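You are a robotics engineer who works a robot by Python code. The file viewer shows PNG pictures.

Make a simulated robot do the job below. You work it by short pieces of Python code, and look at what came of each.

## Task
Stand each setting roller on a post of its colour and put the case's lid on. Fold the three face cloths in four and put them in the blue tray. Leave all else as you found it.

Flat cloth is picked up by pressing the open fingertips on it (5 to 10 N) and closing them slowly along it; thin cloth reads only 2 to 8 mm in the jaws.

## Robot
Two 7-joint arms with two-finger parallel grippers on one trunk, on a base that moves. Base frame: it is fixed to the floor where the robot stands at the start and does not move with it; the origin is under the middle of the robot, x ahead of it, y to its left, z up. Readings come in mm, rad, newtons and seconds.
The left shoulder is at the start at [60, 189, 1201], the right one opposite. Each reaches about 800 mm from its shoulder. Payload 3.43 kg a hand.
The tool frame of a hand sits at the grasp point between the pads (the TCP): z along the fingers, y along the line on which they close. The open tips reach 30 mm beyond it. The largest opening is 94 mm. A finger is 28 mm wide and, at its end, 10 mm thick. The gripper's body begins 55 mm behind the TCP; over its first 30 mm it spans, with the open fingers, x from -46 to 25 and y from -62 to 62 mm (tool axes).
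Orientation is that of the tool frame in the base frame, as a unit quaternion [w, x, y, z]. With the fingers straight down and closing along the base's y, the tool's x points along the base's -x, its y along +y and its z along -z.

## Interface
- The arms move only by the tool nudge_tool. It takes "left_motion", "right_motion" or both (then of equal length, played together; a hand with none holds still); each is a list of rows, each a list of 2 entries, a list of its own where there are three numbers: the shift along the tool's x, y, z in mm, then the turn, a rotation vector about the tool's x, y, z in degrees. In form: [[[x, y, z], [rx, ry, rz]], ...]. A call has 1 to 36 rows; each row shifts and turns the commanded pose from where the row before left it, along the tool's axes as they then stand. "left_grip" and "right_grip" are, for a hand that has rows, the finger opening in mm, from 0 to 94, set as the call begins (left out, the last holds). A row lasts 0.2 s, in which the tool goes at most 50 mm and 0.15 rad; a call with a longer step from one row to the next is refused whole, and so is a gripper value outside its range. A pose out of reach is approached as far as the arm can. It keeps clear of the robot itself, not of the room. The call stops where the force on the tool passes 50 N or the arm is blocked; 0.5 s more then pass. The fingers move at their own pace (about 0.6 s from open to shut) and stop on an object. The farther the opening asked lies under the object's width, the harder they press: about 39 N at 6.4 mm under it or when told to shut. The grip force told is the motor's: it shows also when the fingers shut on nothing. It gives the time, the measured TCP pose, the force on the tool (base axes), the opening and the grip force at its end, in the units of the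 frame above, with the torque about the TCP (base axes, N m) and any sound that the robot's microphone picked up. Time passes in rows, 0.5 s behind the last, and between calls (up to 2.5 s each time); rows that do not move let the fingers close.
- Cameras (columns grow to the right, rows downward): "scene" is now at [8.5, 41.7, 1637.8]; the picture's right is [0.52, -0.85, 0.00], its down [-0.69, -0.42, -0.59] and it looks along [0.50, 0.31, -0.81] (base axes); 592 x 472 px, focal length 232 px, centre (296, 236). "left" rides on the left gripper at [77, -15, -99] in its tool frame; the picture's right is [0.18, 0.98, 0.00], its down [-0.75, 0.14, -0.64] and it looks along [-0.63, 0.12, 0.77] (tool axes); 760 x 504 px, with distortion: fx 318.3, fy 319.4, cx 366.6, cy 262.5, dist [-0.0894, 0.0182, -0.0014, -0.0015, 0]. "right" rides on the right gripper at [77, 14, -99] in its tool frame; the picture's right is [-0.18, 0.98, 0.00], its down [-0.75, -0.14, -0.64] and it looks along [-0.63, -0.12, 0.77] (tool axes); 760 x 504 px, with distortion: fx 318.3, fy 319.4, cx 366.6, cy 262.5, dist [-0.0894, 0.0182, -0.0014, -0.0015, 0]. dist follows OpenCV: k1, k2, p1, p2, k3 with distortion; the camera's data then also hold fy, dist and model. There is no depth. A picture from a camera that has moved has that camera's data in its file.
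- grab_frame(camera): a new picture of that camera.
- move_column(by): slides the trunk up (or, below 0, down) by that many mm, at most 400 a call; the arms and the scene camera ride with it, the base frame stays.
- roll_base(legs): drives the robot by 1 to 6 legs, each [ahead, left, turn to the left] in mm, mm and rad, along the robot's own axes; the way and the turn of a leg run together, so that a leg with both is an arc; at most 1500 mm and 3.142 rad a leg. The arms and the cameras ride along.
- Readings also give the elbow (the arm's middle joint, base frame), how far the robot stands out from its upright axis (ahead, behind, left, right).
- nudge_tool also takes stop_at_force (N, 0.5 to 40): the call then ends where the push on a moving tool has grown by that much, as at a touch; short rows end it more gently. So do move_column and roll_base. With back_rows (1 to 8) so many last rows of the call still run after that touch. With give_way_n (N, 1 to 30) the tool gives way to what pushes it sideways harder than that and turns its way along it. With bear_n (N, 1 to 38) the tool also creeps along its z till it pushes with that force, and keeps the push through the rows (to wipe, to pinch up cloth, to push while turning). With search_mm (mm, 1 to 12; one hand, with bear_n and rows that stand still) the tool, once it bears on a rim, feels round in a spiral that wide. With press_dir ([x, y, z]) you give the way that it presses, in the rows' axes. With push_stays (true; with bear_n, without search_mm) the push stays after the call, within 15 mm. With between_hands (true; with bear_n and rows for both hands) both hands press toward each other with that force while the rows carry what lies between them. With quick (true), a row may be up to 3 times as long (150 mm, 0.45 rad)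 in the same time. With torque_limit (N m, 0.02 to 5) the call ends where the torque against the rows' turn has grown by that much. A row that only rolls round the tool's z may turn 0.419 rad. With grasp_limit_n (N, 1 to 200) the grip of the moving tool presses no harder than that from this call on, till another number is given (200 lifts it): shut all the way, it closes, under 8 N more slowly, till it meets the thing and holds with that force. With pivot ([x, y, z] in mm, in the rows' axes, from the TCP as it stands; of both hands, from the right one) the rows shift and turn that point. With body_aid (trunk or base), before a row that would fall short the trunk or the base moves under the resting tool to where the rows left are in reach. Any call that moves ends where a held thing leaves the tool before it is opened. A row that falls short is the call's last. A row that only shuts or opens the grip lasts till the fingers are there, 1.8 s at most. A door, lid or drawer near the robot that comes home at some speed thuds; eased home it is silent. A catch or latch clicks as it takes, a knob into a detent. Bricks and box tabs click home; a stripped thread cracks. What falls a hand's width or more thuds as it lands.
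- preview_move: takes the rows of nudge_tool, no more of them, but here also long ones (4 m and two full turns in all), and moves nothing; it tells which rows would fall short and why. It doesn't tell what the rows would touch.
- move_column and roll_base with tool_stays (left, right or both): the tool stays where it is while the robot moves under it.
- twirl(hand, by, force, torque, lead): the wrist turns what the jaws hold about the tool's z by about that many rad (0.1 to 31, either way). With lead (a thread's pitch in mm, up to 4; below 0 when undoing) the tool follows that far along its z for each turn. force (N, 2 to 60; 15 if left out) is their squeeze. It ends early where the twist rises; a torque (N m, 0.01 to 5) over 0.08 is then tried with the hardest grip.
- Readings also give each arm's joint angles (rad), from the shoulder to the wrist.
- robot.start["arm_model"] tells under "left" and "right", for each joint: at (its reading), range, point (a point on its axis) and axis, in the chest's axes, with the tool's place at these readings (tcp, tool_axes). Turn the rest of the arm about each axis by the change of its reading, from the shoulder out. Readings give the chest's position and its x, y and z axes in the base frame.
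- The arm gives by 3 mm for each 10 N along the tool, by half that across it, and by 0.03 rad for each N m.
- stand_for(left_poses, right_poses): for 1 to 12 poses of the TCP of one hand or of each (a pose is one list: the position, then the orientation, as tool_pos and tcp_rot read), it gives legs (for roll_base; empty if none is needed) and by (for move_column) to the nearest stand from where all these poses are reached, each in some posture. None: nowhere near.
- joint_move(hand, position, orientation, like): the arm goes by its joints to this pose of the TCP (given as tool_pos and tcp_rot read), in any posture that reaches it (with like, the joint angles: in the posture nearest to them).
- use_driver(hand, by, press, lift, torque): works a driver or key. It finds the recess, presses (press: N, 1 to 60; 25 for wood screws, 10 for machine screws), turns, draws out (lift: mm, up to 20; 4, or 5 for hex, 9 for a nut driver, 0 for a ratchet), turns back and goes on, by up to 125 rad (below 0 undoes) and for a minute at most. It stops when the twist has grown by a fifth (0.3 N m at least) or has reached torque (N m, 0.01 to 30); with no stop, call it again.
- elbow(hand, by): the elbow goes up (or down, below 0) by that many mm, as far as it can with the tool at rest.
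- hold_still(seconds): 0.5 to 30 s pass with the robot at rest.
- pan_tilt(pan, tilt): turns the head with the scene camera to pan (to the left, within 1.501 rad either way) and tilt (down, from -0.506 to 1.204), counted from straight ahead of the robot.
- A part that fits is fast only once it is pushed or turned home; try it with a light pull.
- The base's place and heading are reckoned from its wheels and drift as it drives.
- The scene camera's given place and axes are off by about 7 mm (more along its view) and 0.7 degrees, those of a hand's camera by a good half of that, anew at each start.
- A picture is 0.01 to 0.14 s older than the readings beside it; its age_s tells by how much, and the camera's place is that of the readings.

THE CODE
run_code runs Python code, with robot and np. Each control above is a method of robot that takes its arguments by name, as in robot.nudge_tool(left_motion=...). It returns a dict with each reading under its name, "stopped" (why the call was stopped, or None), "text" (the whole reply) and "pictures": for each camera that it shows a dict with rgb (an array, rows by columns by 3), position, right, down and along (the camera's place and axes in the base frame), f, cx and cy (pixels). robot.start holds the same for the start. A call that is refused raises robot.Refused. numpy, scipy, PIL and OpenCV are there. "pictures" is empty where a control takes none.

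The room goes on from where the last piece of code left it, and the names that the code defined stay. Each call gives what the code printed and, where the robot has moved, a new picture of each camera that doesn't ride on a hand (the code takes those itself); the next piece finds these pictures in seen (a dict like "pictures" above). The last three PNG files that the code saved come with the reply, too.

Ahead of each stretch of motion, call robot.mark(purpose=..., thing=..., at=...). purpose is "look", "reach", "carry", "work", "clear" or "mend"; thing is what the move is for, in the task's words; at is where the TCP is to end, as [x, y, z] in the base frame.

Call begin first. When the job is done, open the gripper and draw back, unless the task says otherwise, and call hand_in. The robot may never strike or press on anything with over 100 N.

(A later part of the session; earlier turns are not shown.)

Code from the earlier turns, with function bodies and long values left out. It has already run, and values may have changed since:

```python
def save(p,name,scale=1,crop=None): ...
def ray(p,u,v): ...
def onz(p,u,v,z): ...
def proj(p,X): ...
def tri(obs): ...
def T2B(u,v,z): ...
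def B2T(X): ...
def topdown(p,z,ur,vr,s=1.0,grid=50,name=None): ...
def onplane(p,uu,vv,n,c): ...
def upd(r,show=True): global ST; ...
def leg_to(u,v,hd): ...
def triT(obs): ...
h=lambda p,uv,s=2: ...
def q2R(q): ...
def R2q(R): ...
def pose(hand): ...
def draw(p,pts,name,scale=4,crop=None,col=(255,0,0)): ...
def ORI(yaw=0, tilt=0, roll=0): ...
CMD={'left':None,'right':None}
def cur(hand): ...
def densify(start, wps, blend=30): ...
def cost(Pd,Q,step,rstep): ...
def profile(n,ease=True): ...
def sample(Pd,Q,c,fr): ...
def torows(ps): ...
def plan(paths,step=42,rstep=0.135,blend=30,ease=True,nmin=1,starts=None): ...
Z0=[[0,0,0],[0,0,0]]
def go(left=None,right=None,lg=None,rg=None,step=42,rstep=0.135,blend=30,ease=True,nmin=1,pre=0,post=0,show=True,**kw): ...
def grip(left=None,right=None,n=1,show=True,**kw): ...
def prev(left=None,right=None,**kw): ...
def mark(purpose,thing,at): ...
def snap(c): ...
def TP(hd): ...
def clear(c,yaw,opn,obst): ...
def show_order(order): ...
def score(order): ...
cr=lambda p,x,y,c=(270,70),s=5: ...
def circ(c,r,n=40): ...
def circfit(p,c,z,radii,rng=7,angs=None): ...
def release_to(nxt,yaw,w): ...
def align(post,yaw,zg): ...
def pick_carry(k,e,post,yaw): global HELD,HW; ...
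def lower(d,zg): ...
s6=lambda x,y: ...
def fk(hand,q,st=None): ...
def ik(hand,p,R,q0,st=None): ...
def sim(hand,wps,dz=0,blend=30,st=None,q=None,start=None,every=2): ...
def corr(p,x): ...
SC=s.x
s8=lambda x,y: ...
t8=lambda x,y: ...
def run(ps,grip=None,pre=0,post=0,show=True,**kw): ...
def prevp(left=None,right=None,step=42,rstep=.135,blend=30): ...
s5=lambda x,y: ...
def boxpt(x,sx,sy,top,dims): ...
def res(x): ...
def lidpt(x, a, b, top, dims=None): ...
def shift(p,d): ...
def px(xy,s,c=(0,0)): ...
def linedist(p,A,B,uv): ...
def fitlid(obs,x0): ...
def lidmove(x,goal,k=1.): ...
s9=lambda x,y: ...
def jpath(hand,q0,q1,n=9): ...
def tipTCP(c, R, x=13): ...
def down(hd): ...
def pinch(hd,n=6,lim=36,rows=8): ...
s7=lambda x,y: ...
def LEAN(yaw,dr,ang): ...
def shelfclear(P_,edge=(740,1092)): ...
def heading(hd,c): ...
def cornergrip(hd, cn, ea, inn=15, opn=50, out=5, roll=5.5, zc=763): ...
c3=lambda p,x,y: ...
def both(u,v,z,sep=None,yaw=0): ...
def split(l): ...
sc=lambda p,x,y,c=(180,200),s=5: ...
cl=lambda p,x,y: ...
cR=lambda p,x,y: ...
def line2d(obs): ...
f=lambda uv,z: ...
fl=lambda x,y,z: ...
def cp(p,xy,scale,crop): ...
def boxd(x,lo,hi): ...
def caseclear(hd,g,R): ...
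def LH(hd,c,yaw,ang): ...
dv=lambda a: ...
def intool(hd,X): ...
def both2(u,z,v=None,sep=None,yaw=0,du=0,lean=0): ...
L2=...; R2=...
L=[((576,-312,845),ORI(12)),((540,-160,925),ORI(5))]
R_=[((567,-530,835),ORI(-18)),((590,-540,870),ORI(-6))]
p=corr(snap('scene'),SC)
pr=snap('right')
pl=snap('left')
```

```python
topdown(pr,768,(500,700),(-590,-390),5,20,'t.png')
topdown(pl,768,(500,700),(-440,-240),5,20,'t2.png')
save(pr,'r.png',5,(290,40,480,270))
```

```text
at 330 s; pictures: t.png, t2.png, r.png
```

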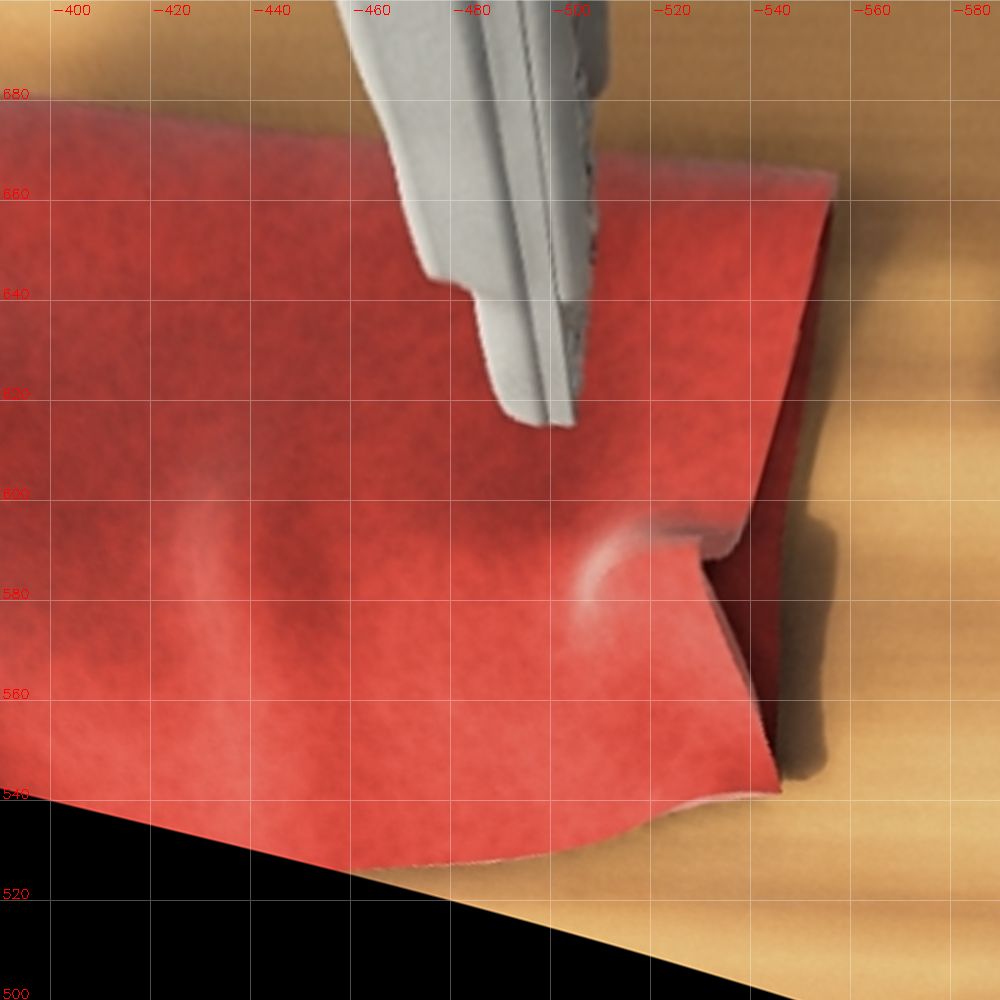

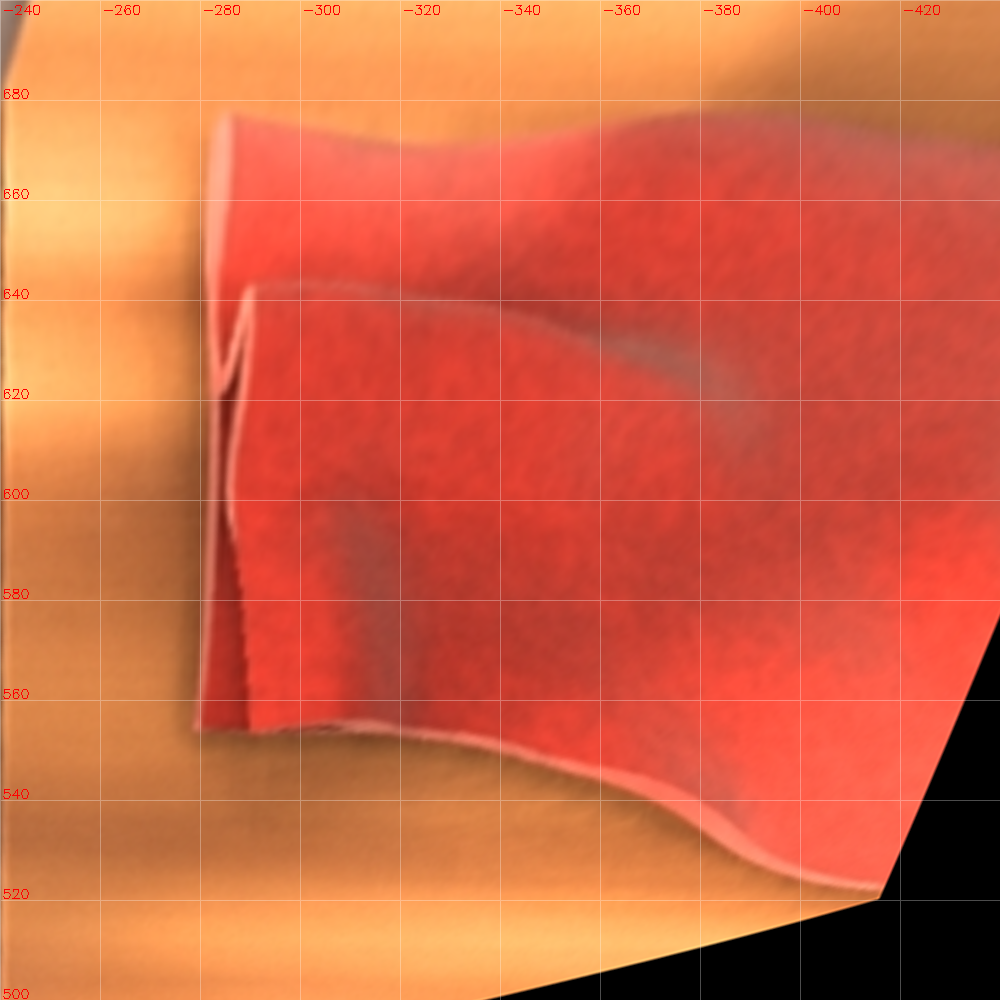

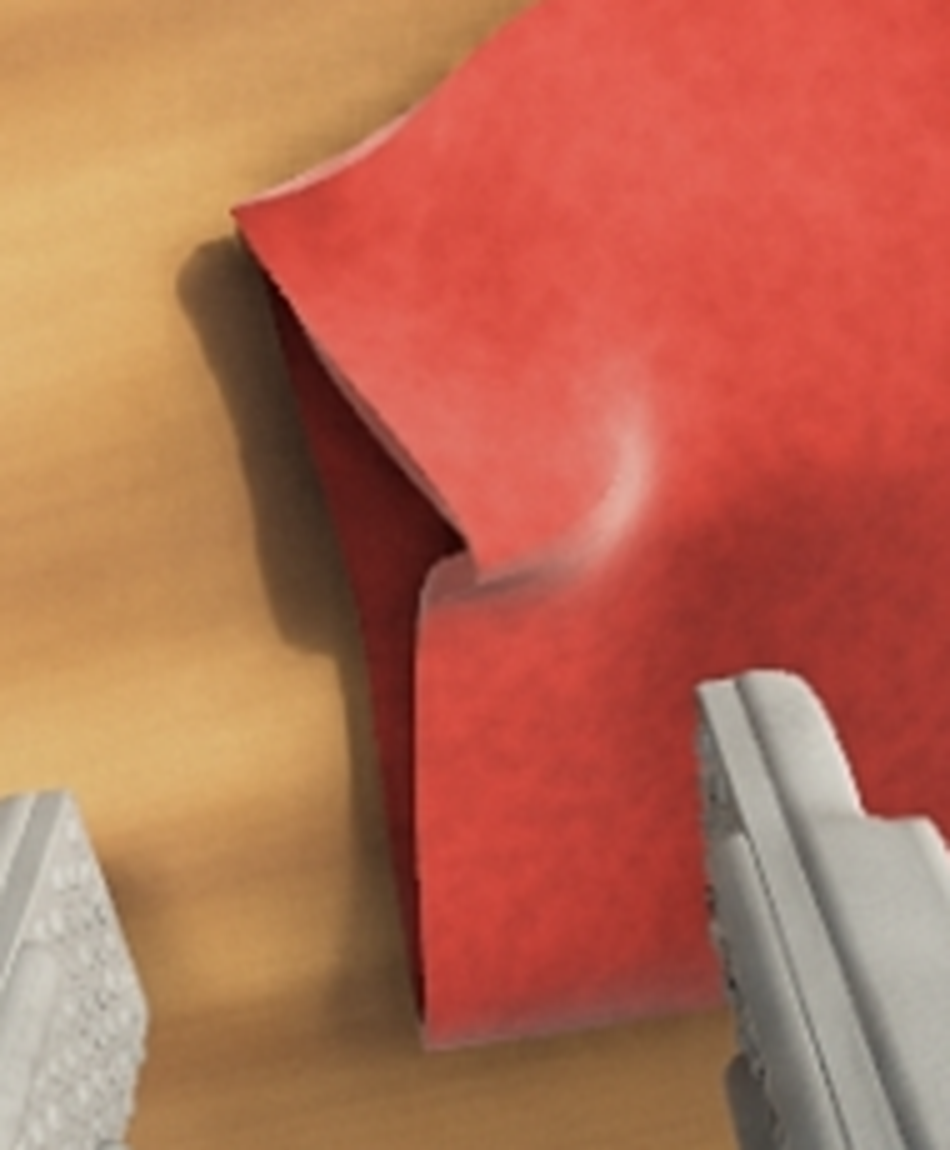

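```python
cl=(572,-304,764); cr=(551,-529,764)
Rl=LEAN(-90,heading('left',cl),9.5); Rr=LEAN(86,heading('right',cr),9.5)
gl=tipTCP(cl,Rl,0); gr=tipTCP(cr,Rr,0); print(gl,gr)
L=[(tuple(gl+[-8,15,65]),Rl),(tuple(gl+[0,0,16]),Rl)]; R_=[(tuple(gr+[-3,0,62]),Rr),(tuple(gr+[0,0,22]),Rr)]
if prevp(left=L,right=R_):
    mark('mend','red face cloth',tuple(gl))
    go(left=L,right=R_,lg=48,rg=46,blend=15,rstep=.145)
    pl=snap('left'); save(pl,'l.png',1.3)
    pr=snap('right'); save(pr,'r.png',1.3)
    topdown(pr,768,(480,660),(-600,-440),5,20,'t.png')
```

```text
[ 567.3 -302.4  793.6] [ 546.1 -529.5  793.6]
15 rows: every row is in reach
t 333.6 stop=None
 left T[ 567.5 -299.   809.8] F[-0.4  0.4 -0.1] w47.6 g0.1
 right T[ 544.  -531.1  816.1] F[-0.8 -0.2  0.4] w46.2 g0.1
 | left joints allow a turn about the tool's z of: [4.538, -4.189] | right joints allow a turn about the tool's z of: [6.283, -4.363]
at 334 s; pictures: scene, l.png, r.png, t.png
```

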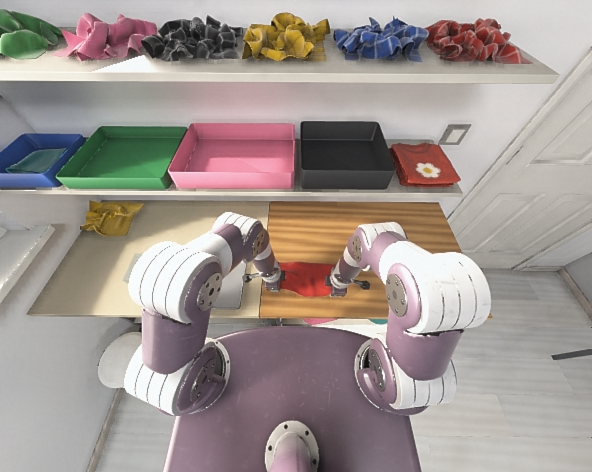

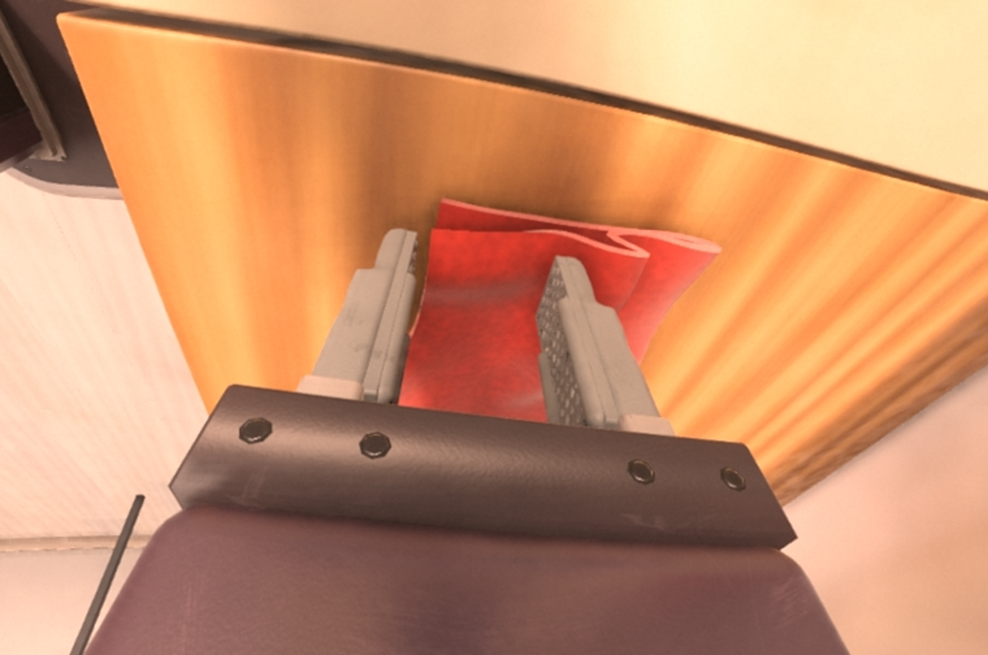

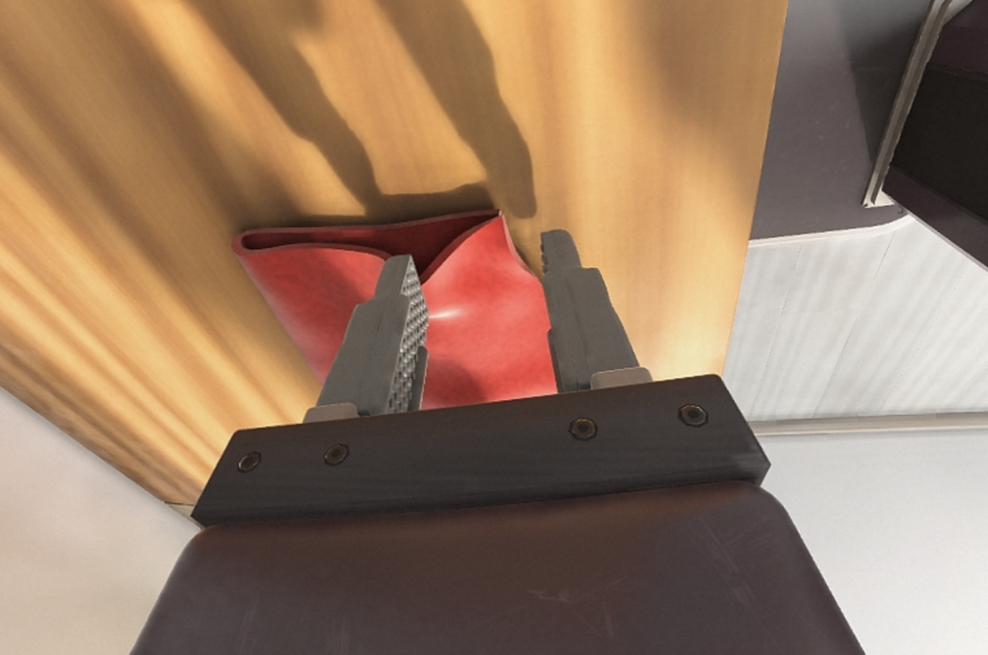

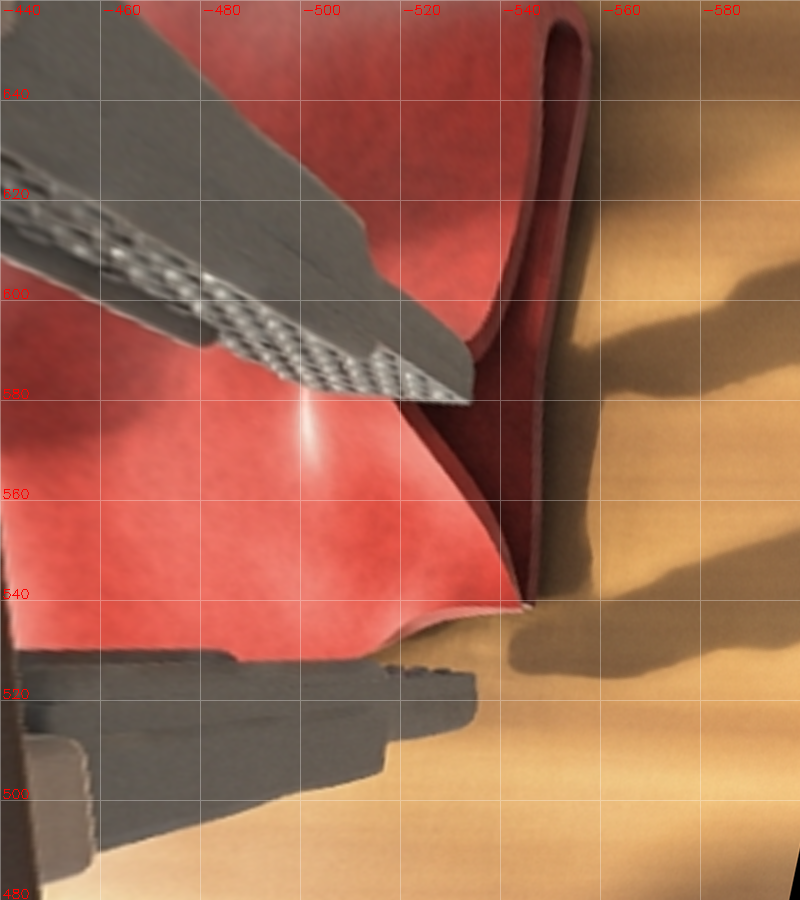

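```python
L=[(tuple(gl+[0,-1,-5]),Rl)]; R_=[(tuple(gr+[0,1,-5]),Rr)]
go(left=L,right=R_,step=4,stop_at_force=4,ease=False)
r=upd(robot.nudge_tool(left_motion=[Z0]*3,right_motion=[Z0]*3,bear_n=6));CMD['left']=CMD['right']=None
pr=snap('right'); save(pr,'r0.png',1.0)
r=upd(robot.nudge_tool(left_motion=[Z0]*8,right_motion=[Z0]*8,left_grip=0,right_grip=0,bear_n=6,grasp_limit_n=200));CMD['left']=CMD['right']=None
pl=snap('left'); save(pl,'l.png',1.3)
pr=snap('right'); save(pr,'r.png',1.3)
```

```text
t 335.4 stop=stopped in row 7 (right hand): the force on the tool changed by as much as was asked; the commanded pose now lies on the row's line, as far along as the tool got
 left T[ 567.4 -300.1  794.8] F[0.1 0.4 0.5] w47.6 g0.0
 right T[ 544.7 -530.1  796.8] F[-1.   0.2  0.7] w46.2 g0.2
 | left joints allow a turn about the tool's z of: [4.538, -4.189] | right joints allow a turn about the tool's z of: [6.283, -4.363] | stopped in row 7 (right hand): the force on the tool changed by as much as was asked; the commanded pose now lies on the row's line, as far along as the tool got
t 336.3 stop=None
 left T[ 567.7 -300.4  794.6] F[0.3 1.8 6.3] w47.4 g0.0
 right T[ 544.9 -529.7  796.7] F[ 0.  -1.7  5.3] w46.1 g0.1
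 | left joints allow a turn about the tool's z of: [4.538, -4.189] | right joints allow a turn about the tool's z of: [6.283, -4.363]
t 339.2 stop=None
 left T[ 569.1 -300.8  794.5] F[-0.4 -1.2  6.5] w7.6 g30.5
 right T[ 544.5 -529.6  799. ] F[-1.7  0.1  7.3] w6.5 g20.1
 | left joints allow a turn about the tool's z of: [4.538, -4.189] | right joints allow a turn about the tool's z of: [6.283, -4.363]
at 339 s; pictures: scene, r0.png, l.png, r.png
```

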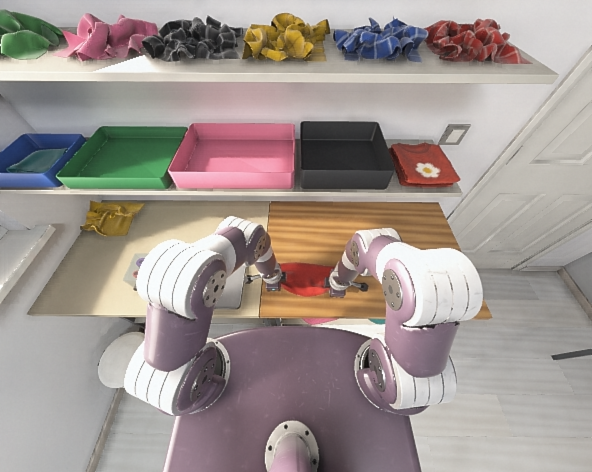

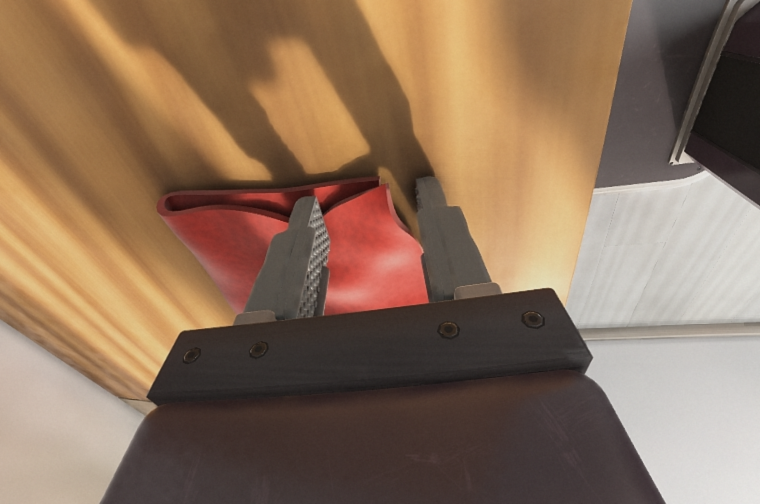

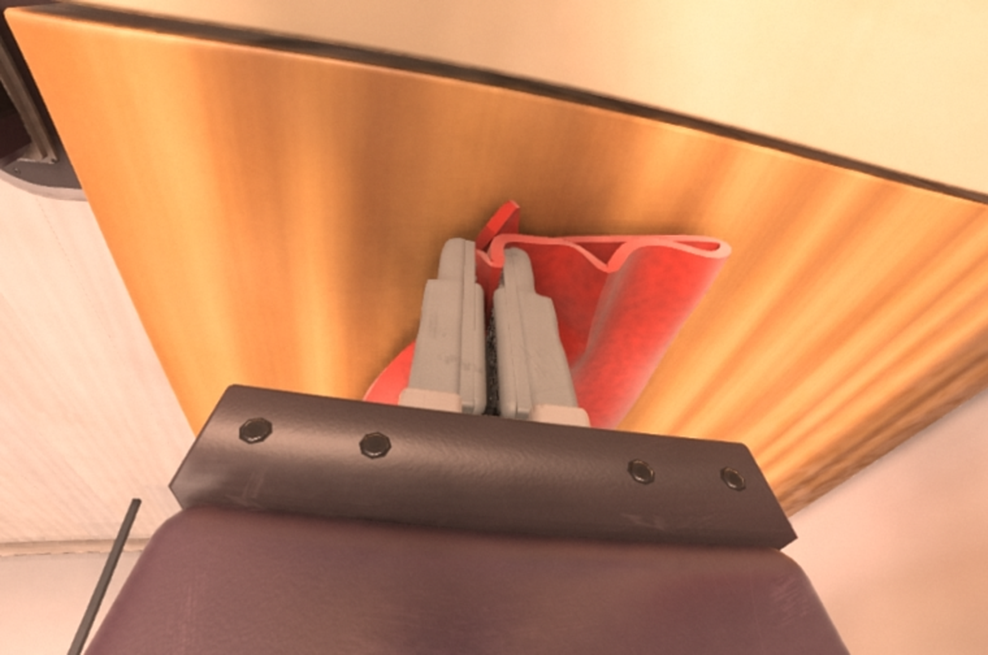

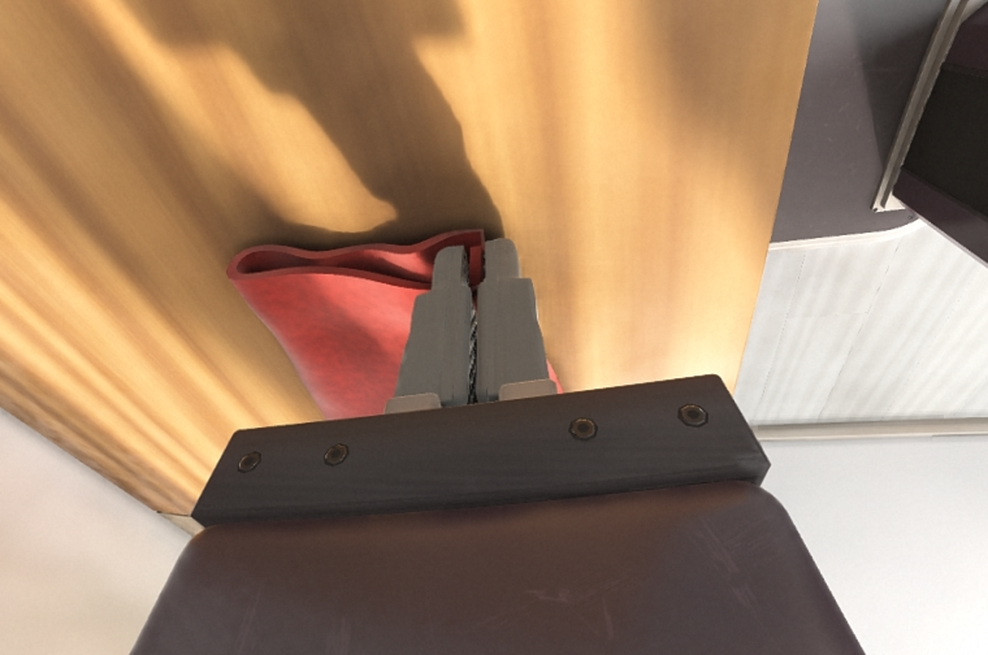

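```python
save(pl,'l.png',8,(320,135,460,250))
save(pr,'r.png',8,(280,150,420,260))
```

```text
at 339 s; pictures: l.png, r.png
```

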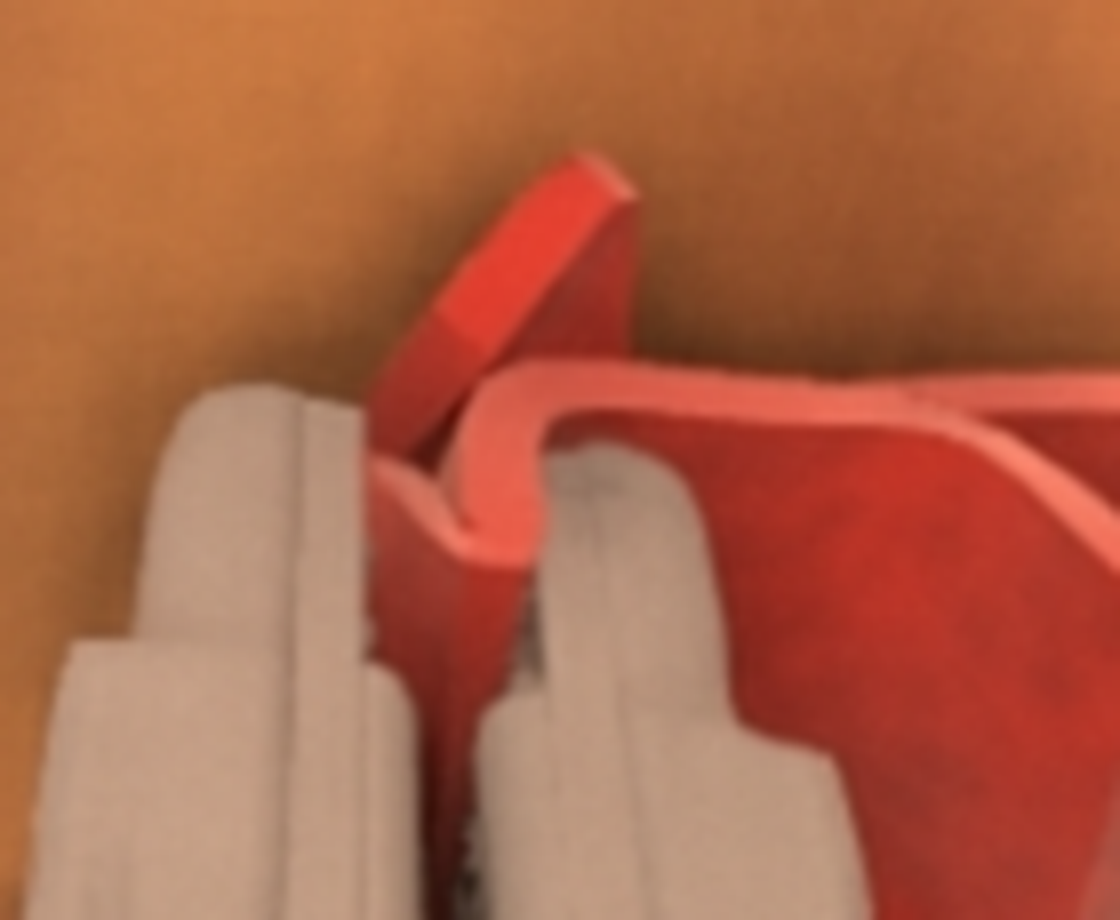

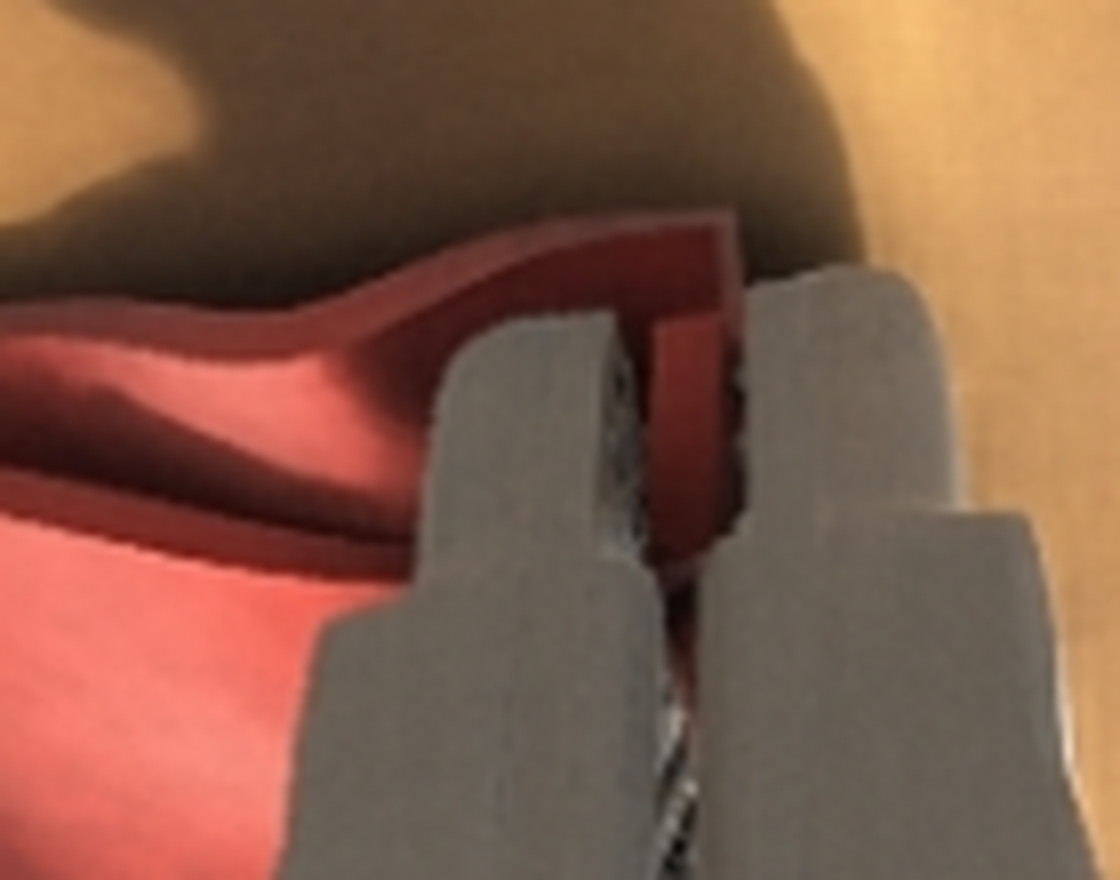

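```python
L=[((580,-302,850),LEAN(-90,-20,5))]; R_=[((562,-530,854),LEAN(86,5,5))]
go(left=L,right=R_,step=20)
pl=snap('left'); save(pl,'l.png',1.3)
pr=snap('right'); save(pr,'r.png',1.3)
p=corr(snap('scene'),SC); topdown(p,768,(470,780),(-680,-210),2.4,50,'t.png')
```

```text
t 341.3 stop=None
 left T[ 579.  -301.2  847.5] F[-0.1  0.5 -0.3] w4.4 g39.1
 right T[ 563.  -530.7  852.6] F[-0.6  0.1  0.1] w4.4 g39.0
 | left joints allow a turn about the tool's z of: [4.538, -6.283] | right joints allow a turn about the tool's z of: [6.283, -4.363]
at 341 s; pictures: scene, l.png, r.png, t.png
```

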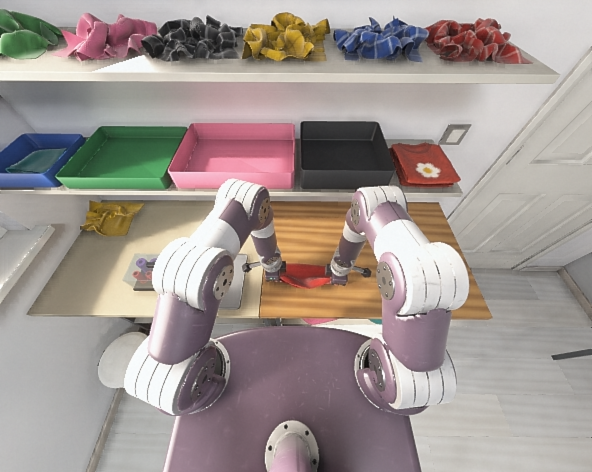

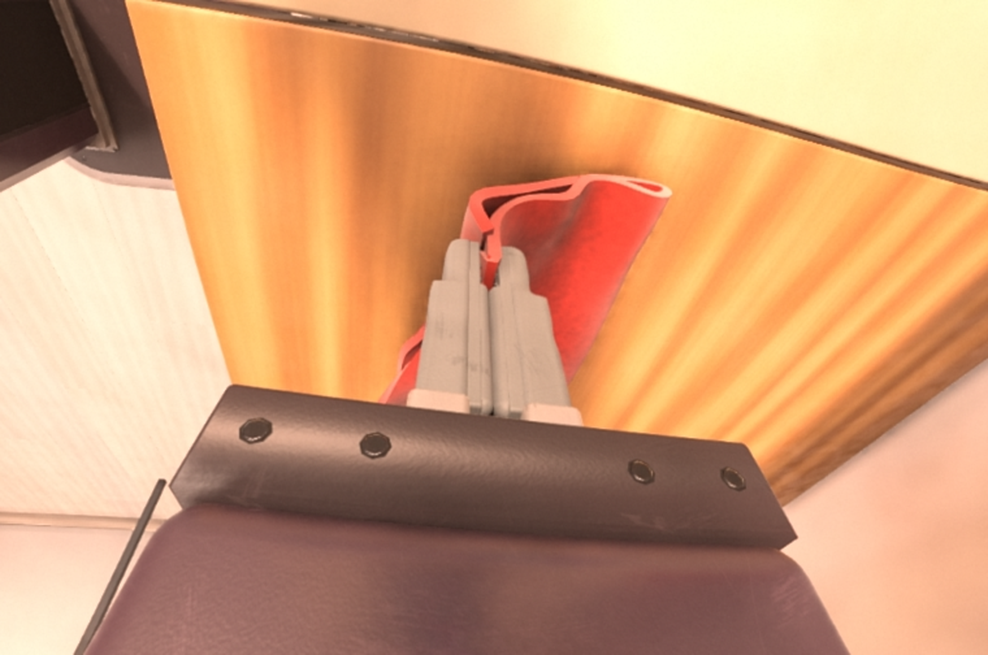

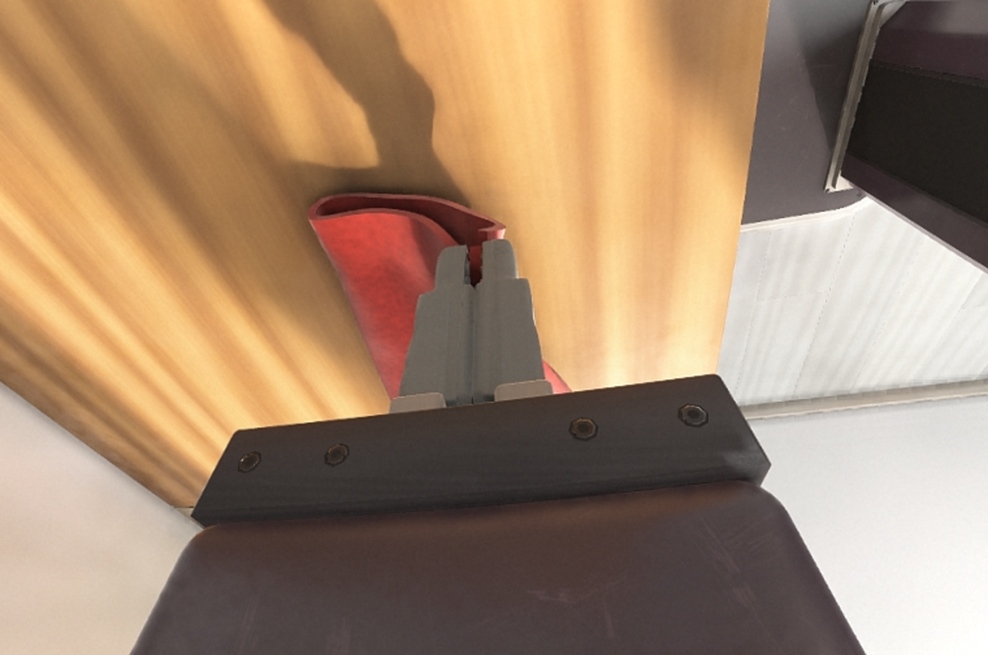

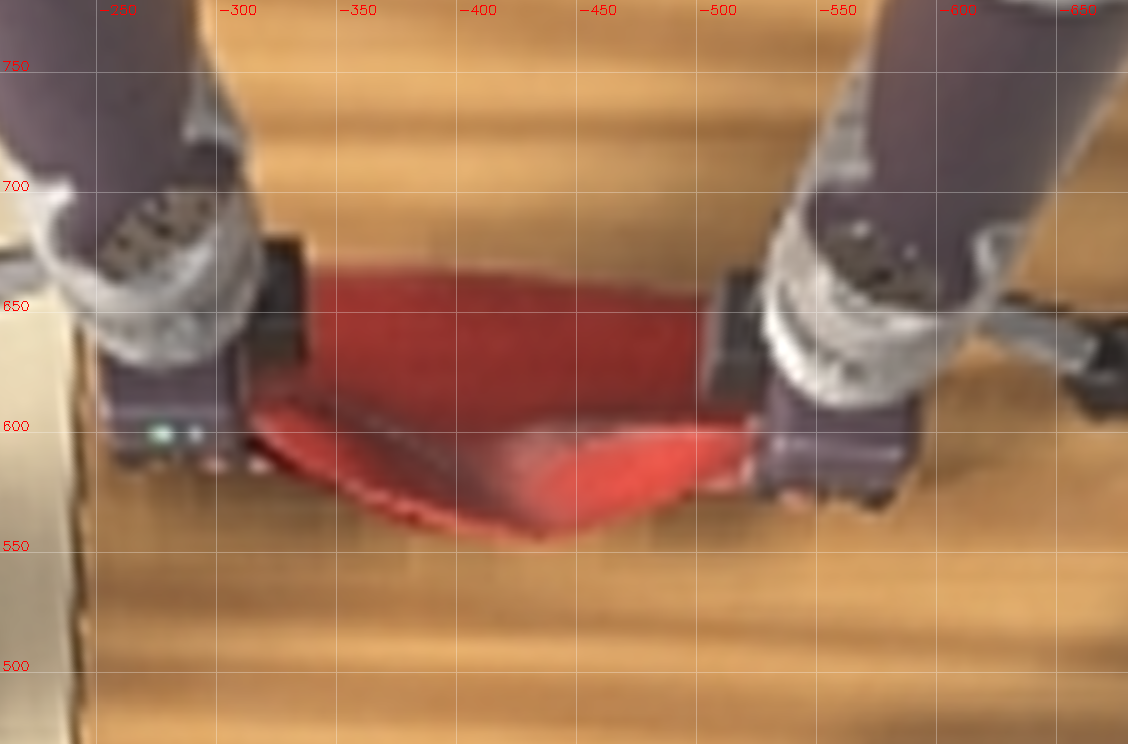

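```python
pl2=snap('left');pr2=snap('right')
save(pl2,'l.png',5,(280,115,530,320))
save(pr2,'r.png',5,(220,130,470,320))
save(p,'s.png',12,(265,250,365,305))
```

```text
at 341 s; pictures: l.png, r.png, s.png
```

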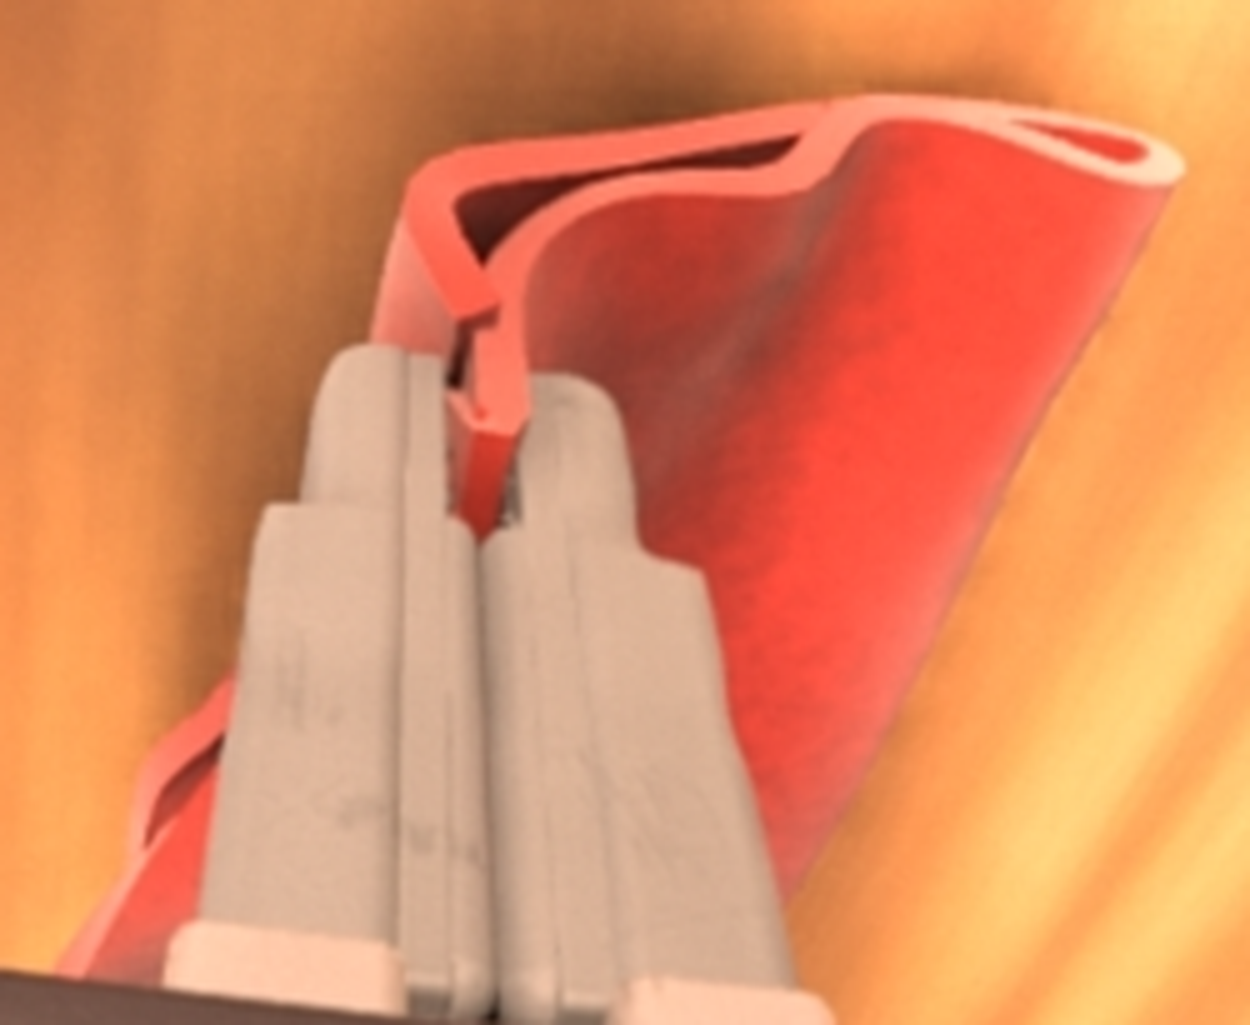

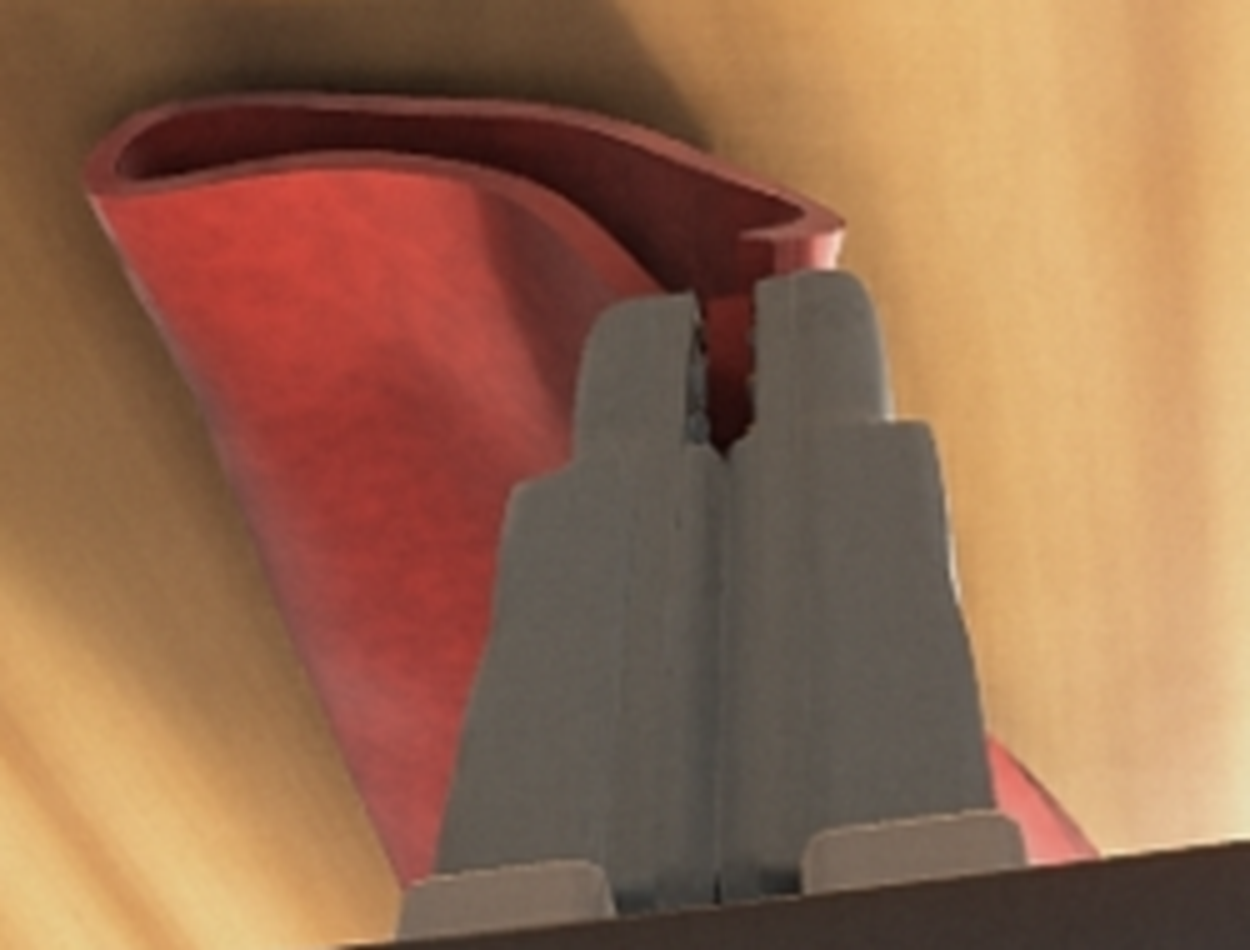

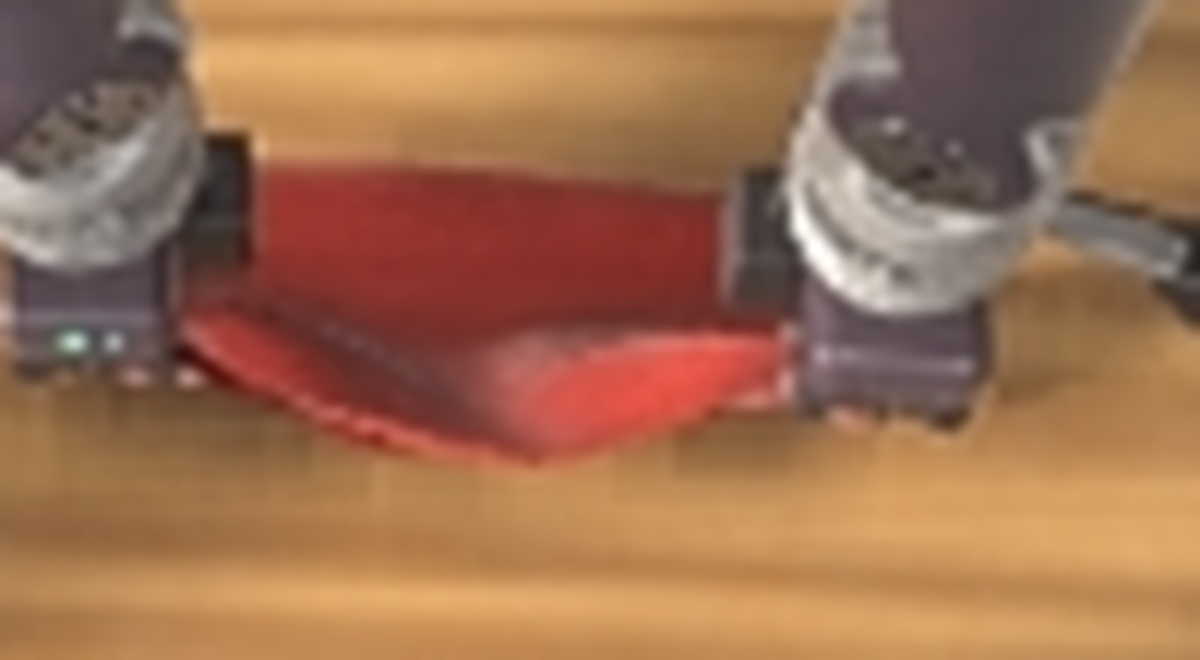

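```python
L=[((562,-296,809),LEAN(-90,-20,4))]; R_=[((546,-538,811),LEAN(86,5,4))]
go(left=L,right=R_,step=18)
grip(left=16,right=16,n=1)
pl=snap('left');pr=snap('right')
save(pl,'l.png',4,(280,115,600,320))
save(pr,'r.png',4,(150,130,470,320))
p=corr(snap('scene'),SC); topdown(p,768,(470,780),(-680,-210),2.4,50,'t.png')
```

```text
t 342.4 stop=None
 left T[ 560.3 -296.1  807.1] F[0.1 0.3 1.7] w4.4 g39.3
 right T[ 546.4 -538.2  809.3] F[-0.5  0.2  1. ] w4.4 g38.7
 | left joints allow a turn about the tool's z of: [4.538, -6.283] | right joints allow a turn about the tool's z of: [6.283, -4.363]
t 348.2 stop=None
 left T[ 561.  -295.8  806.9] F[ 0.   0.6 -0.1] w16.4 g0.0
 right T[ 546.4 -538.3  809.6] F[-0.5 -0.1  0.2] w16.4 g0.1
 | left joints allow a turn about the tool's z of: [4.538, -6.283] | right joints allow a turn about the tool's z of: [6.283, -4.363]
at 348 s; pictures: scene, l.png, r.png, t.png
```

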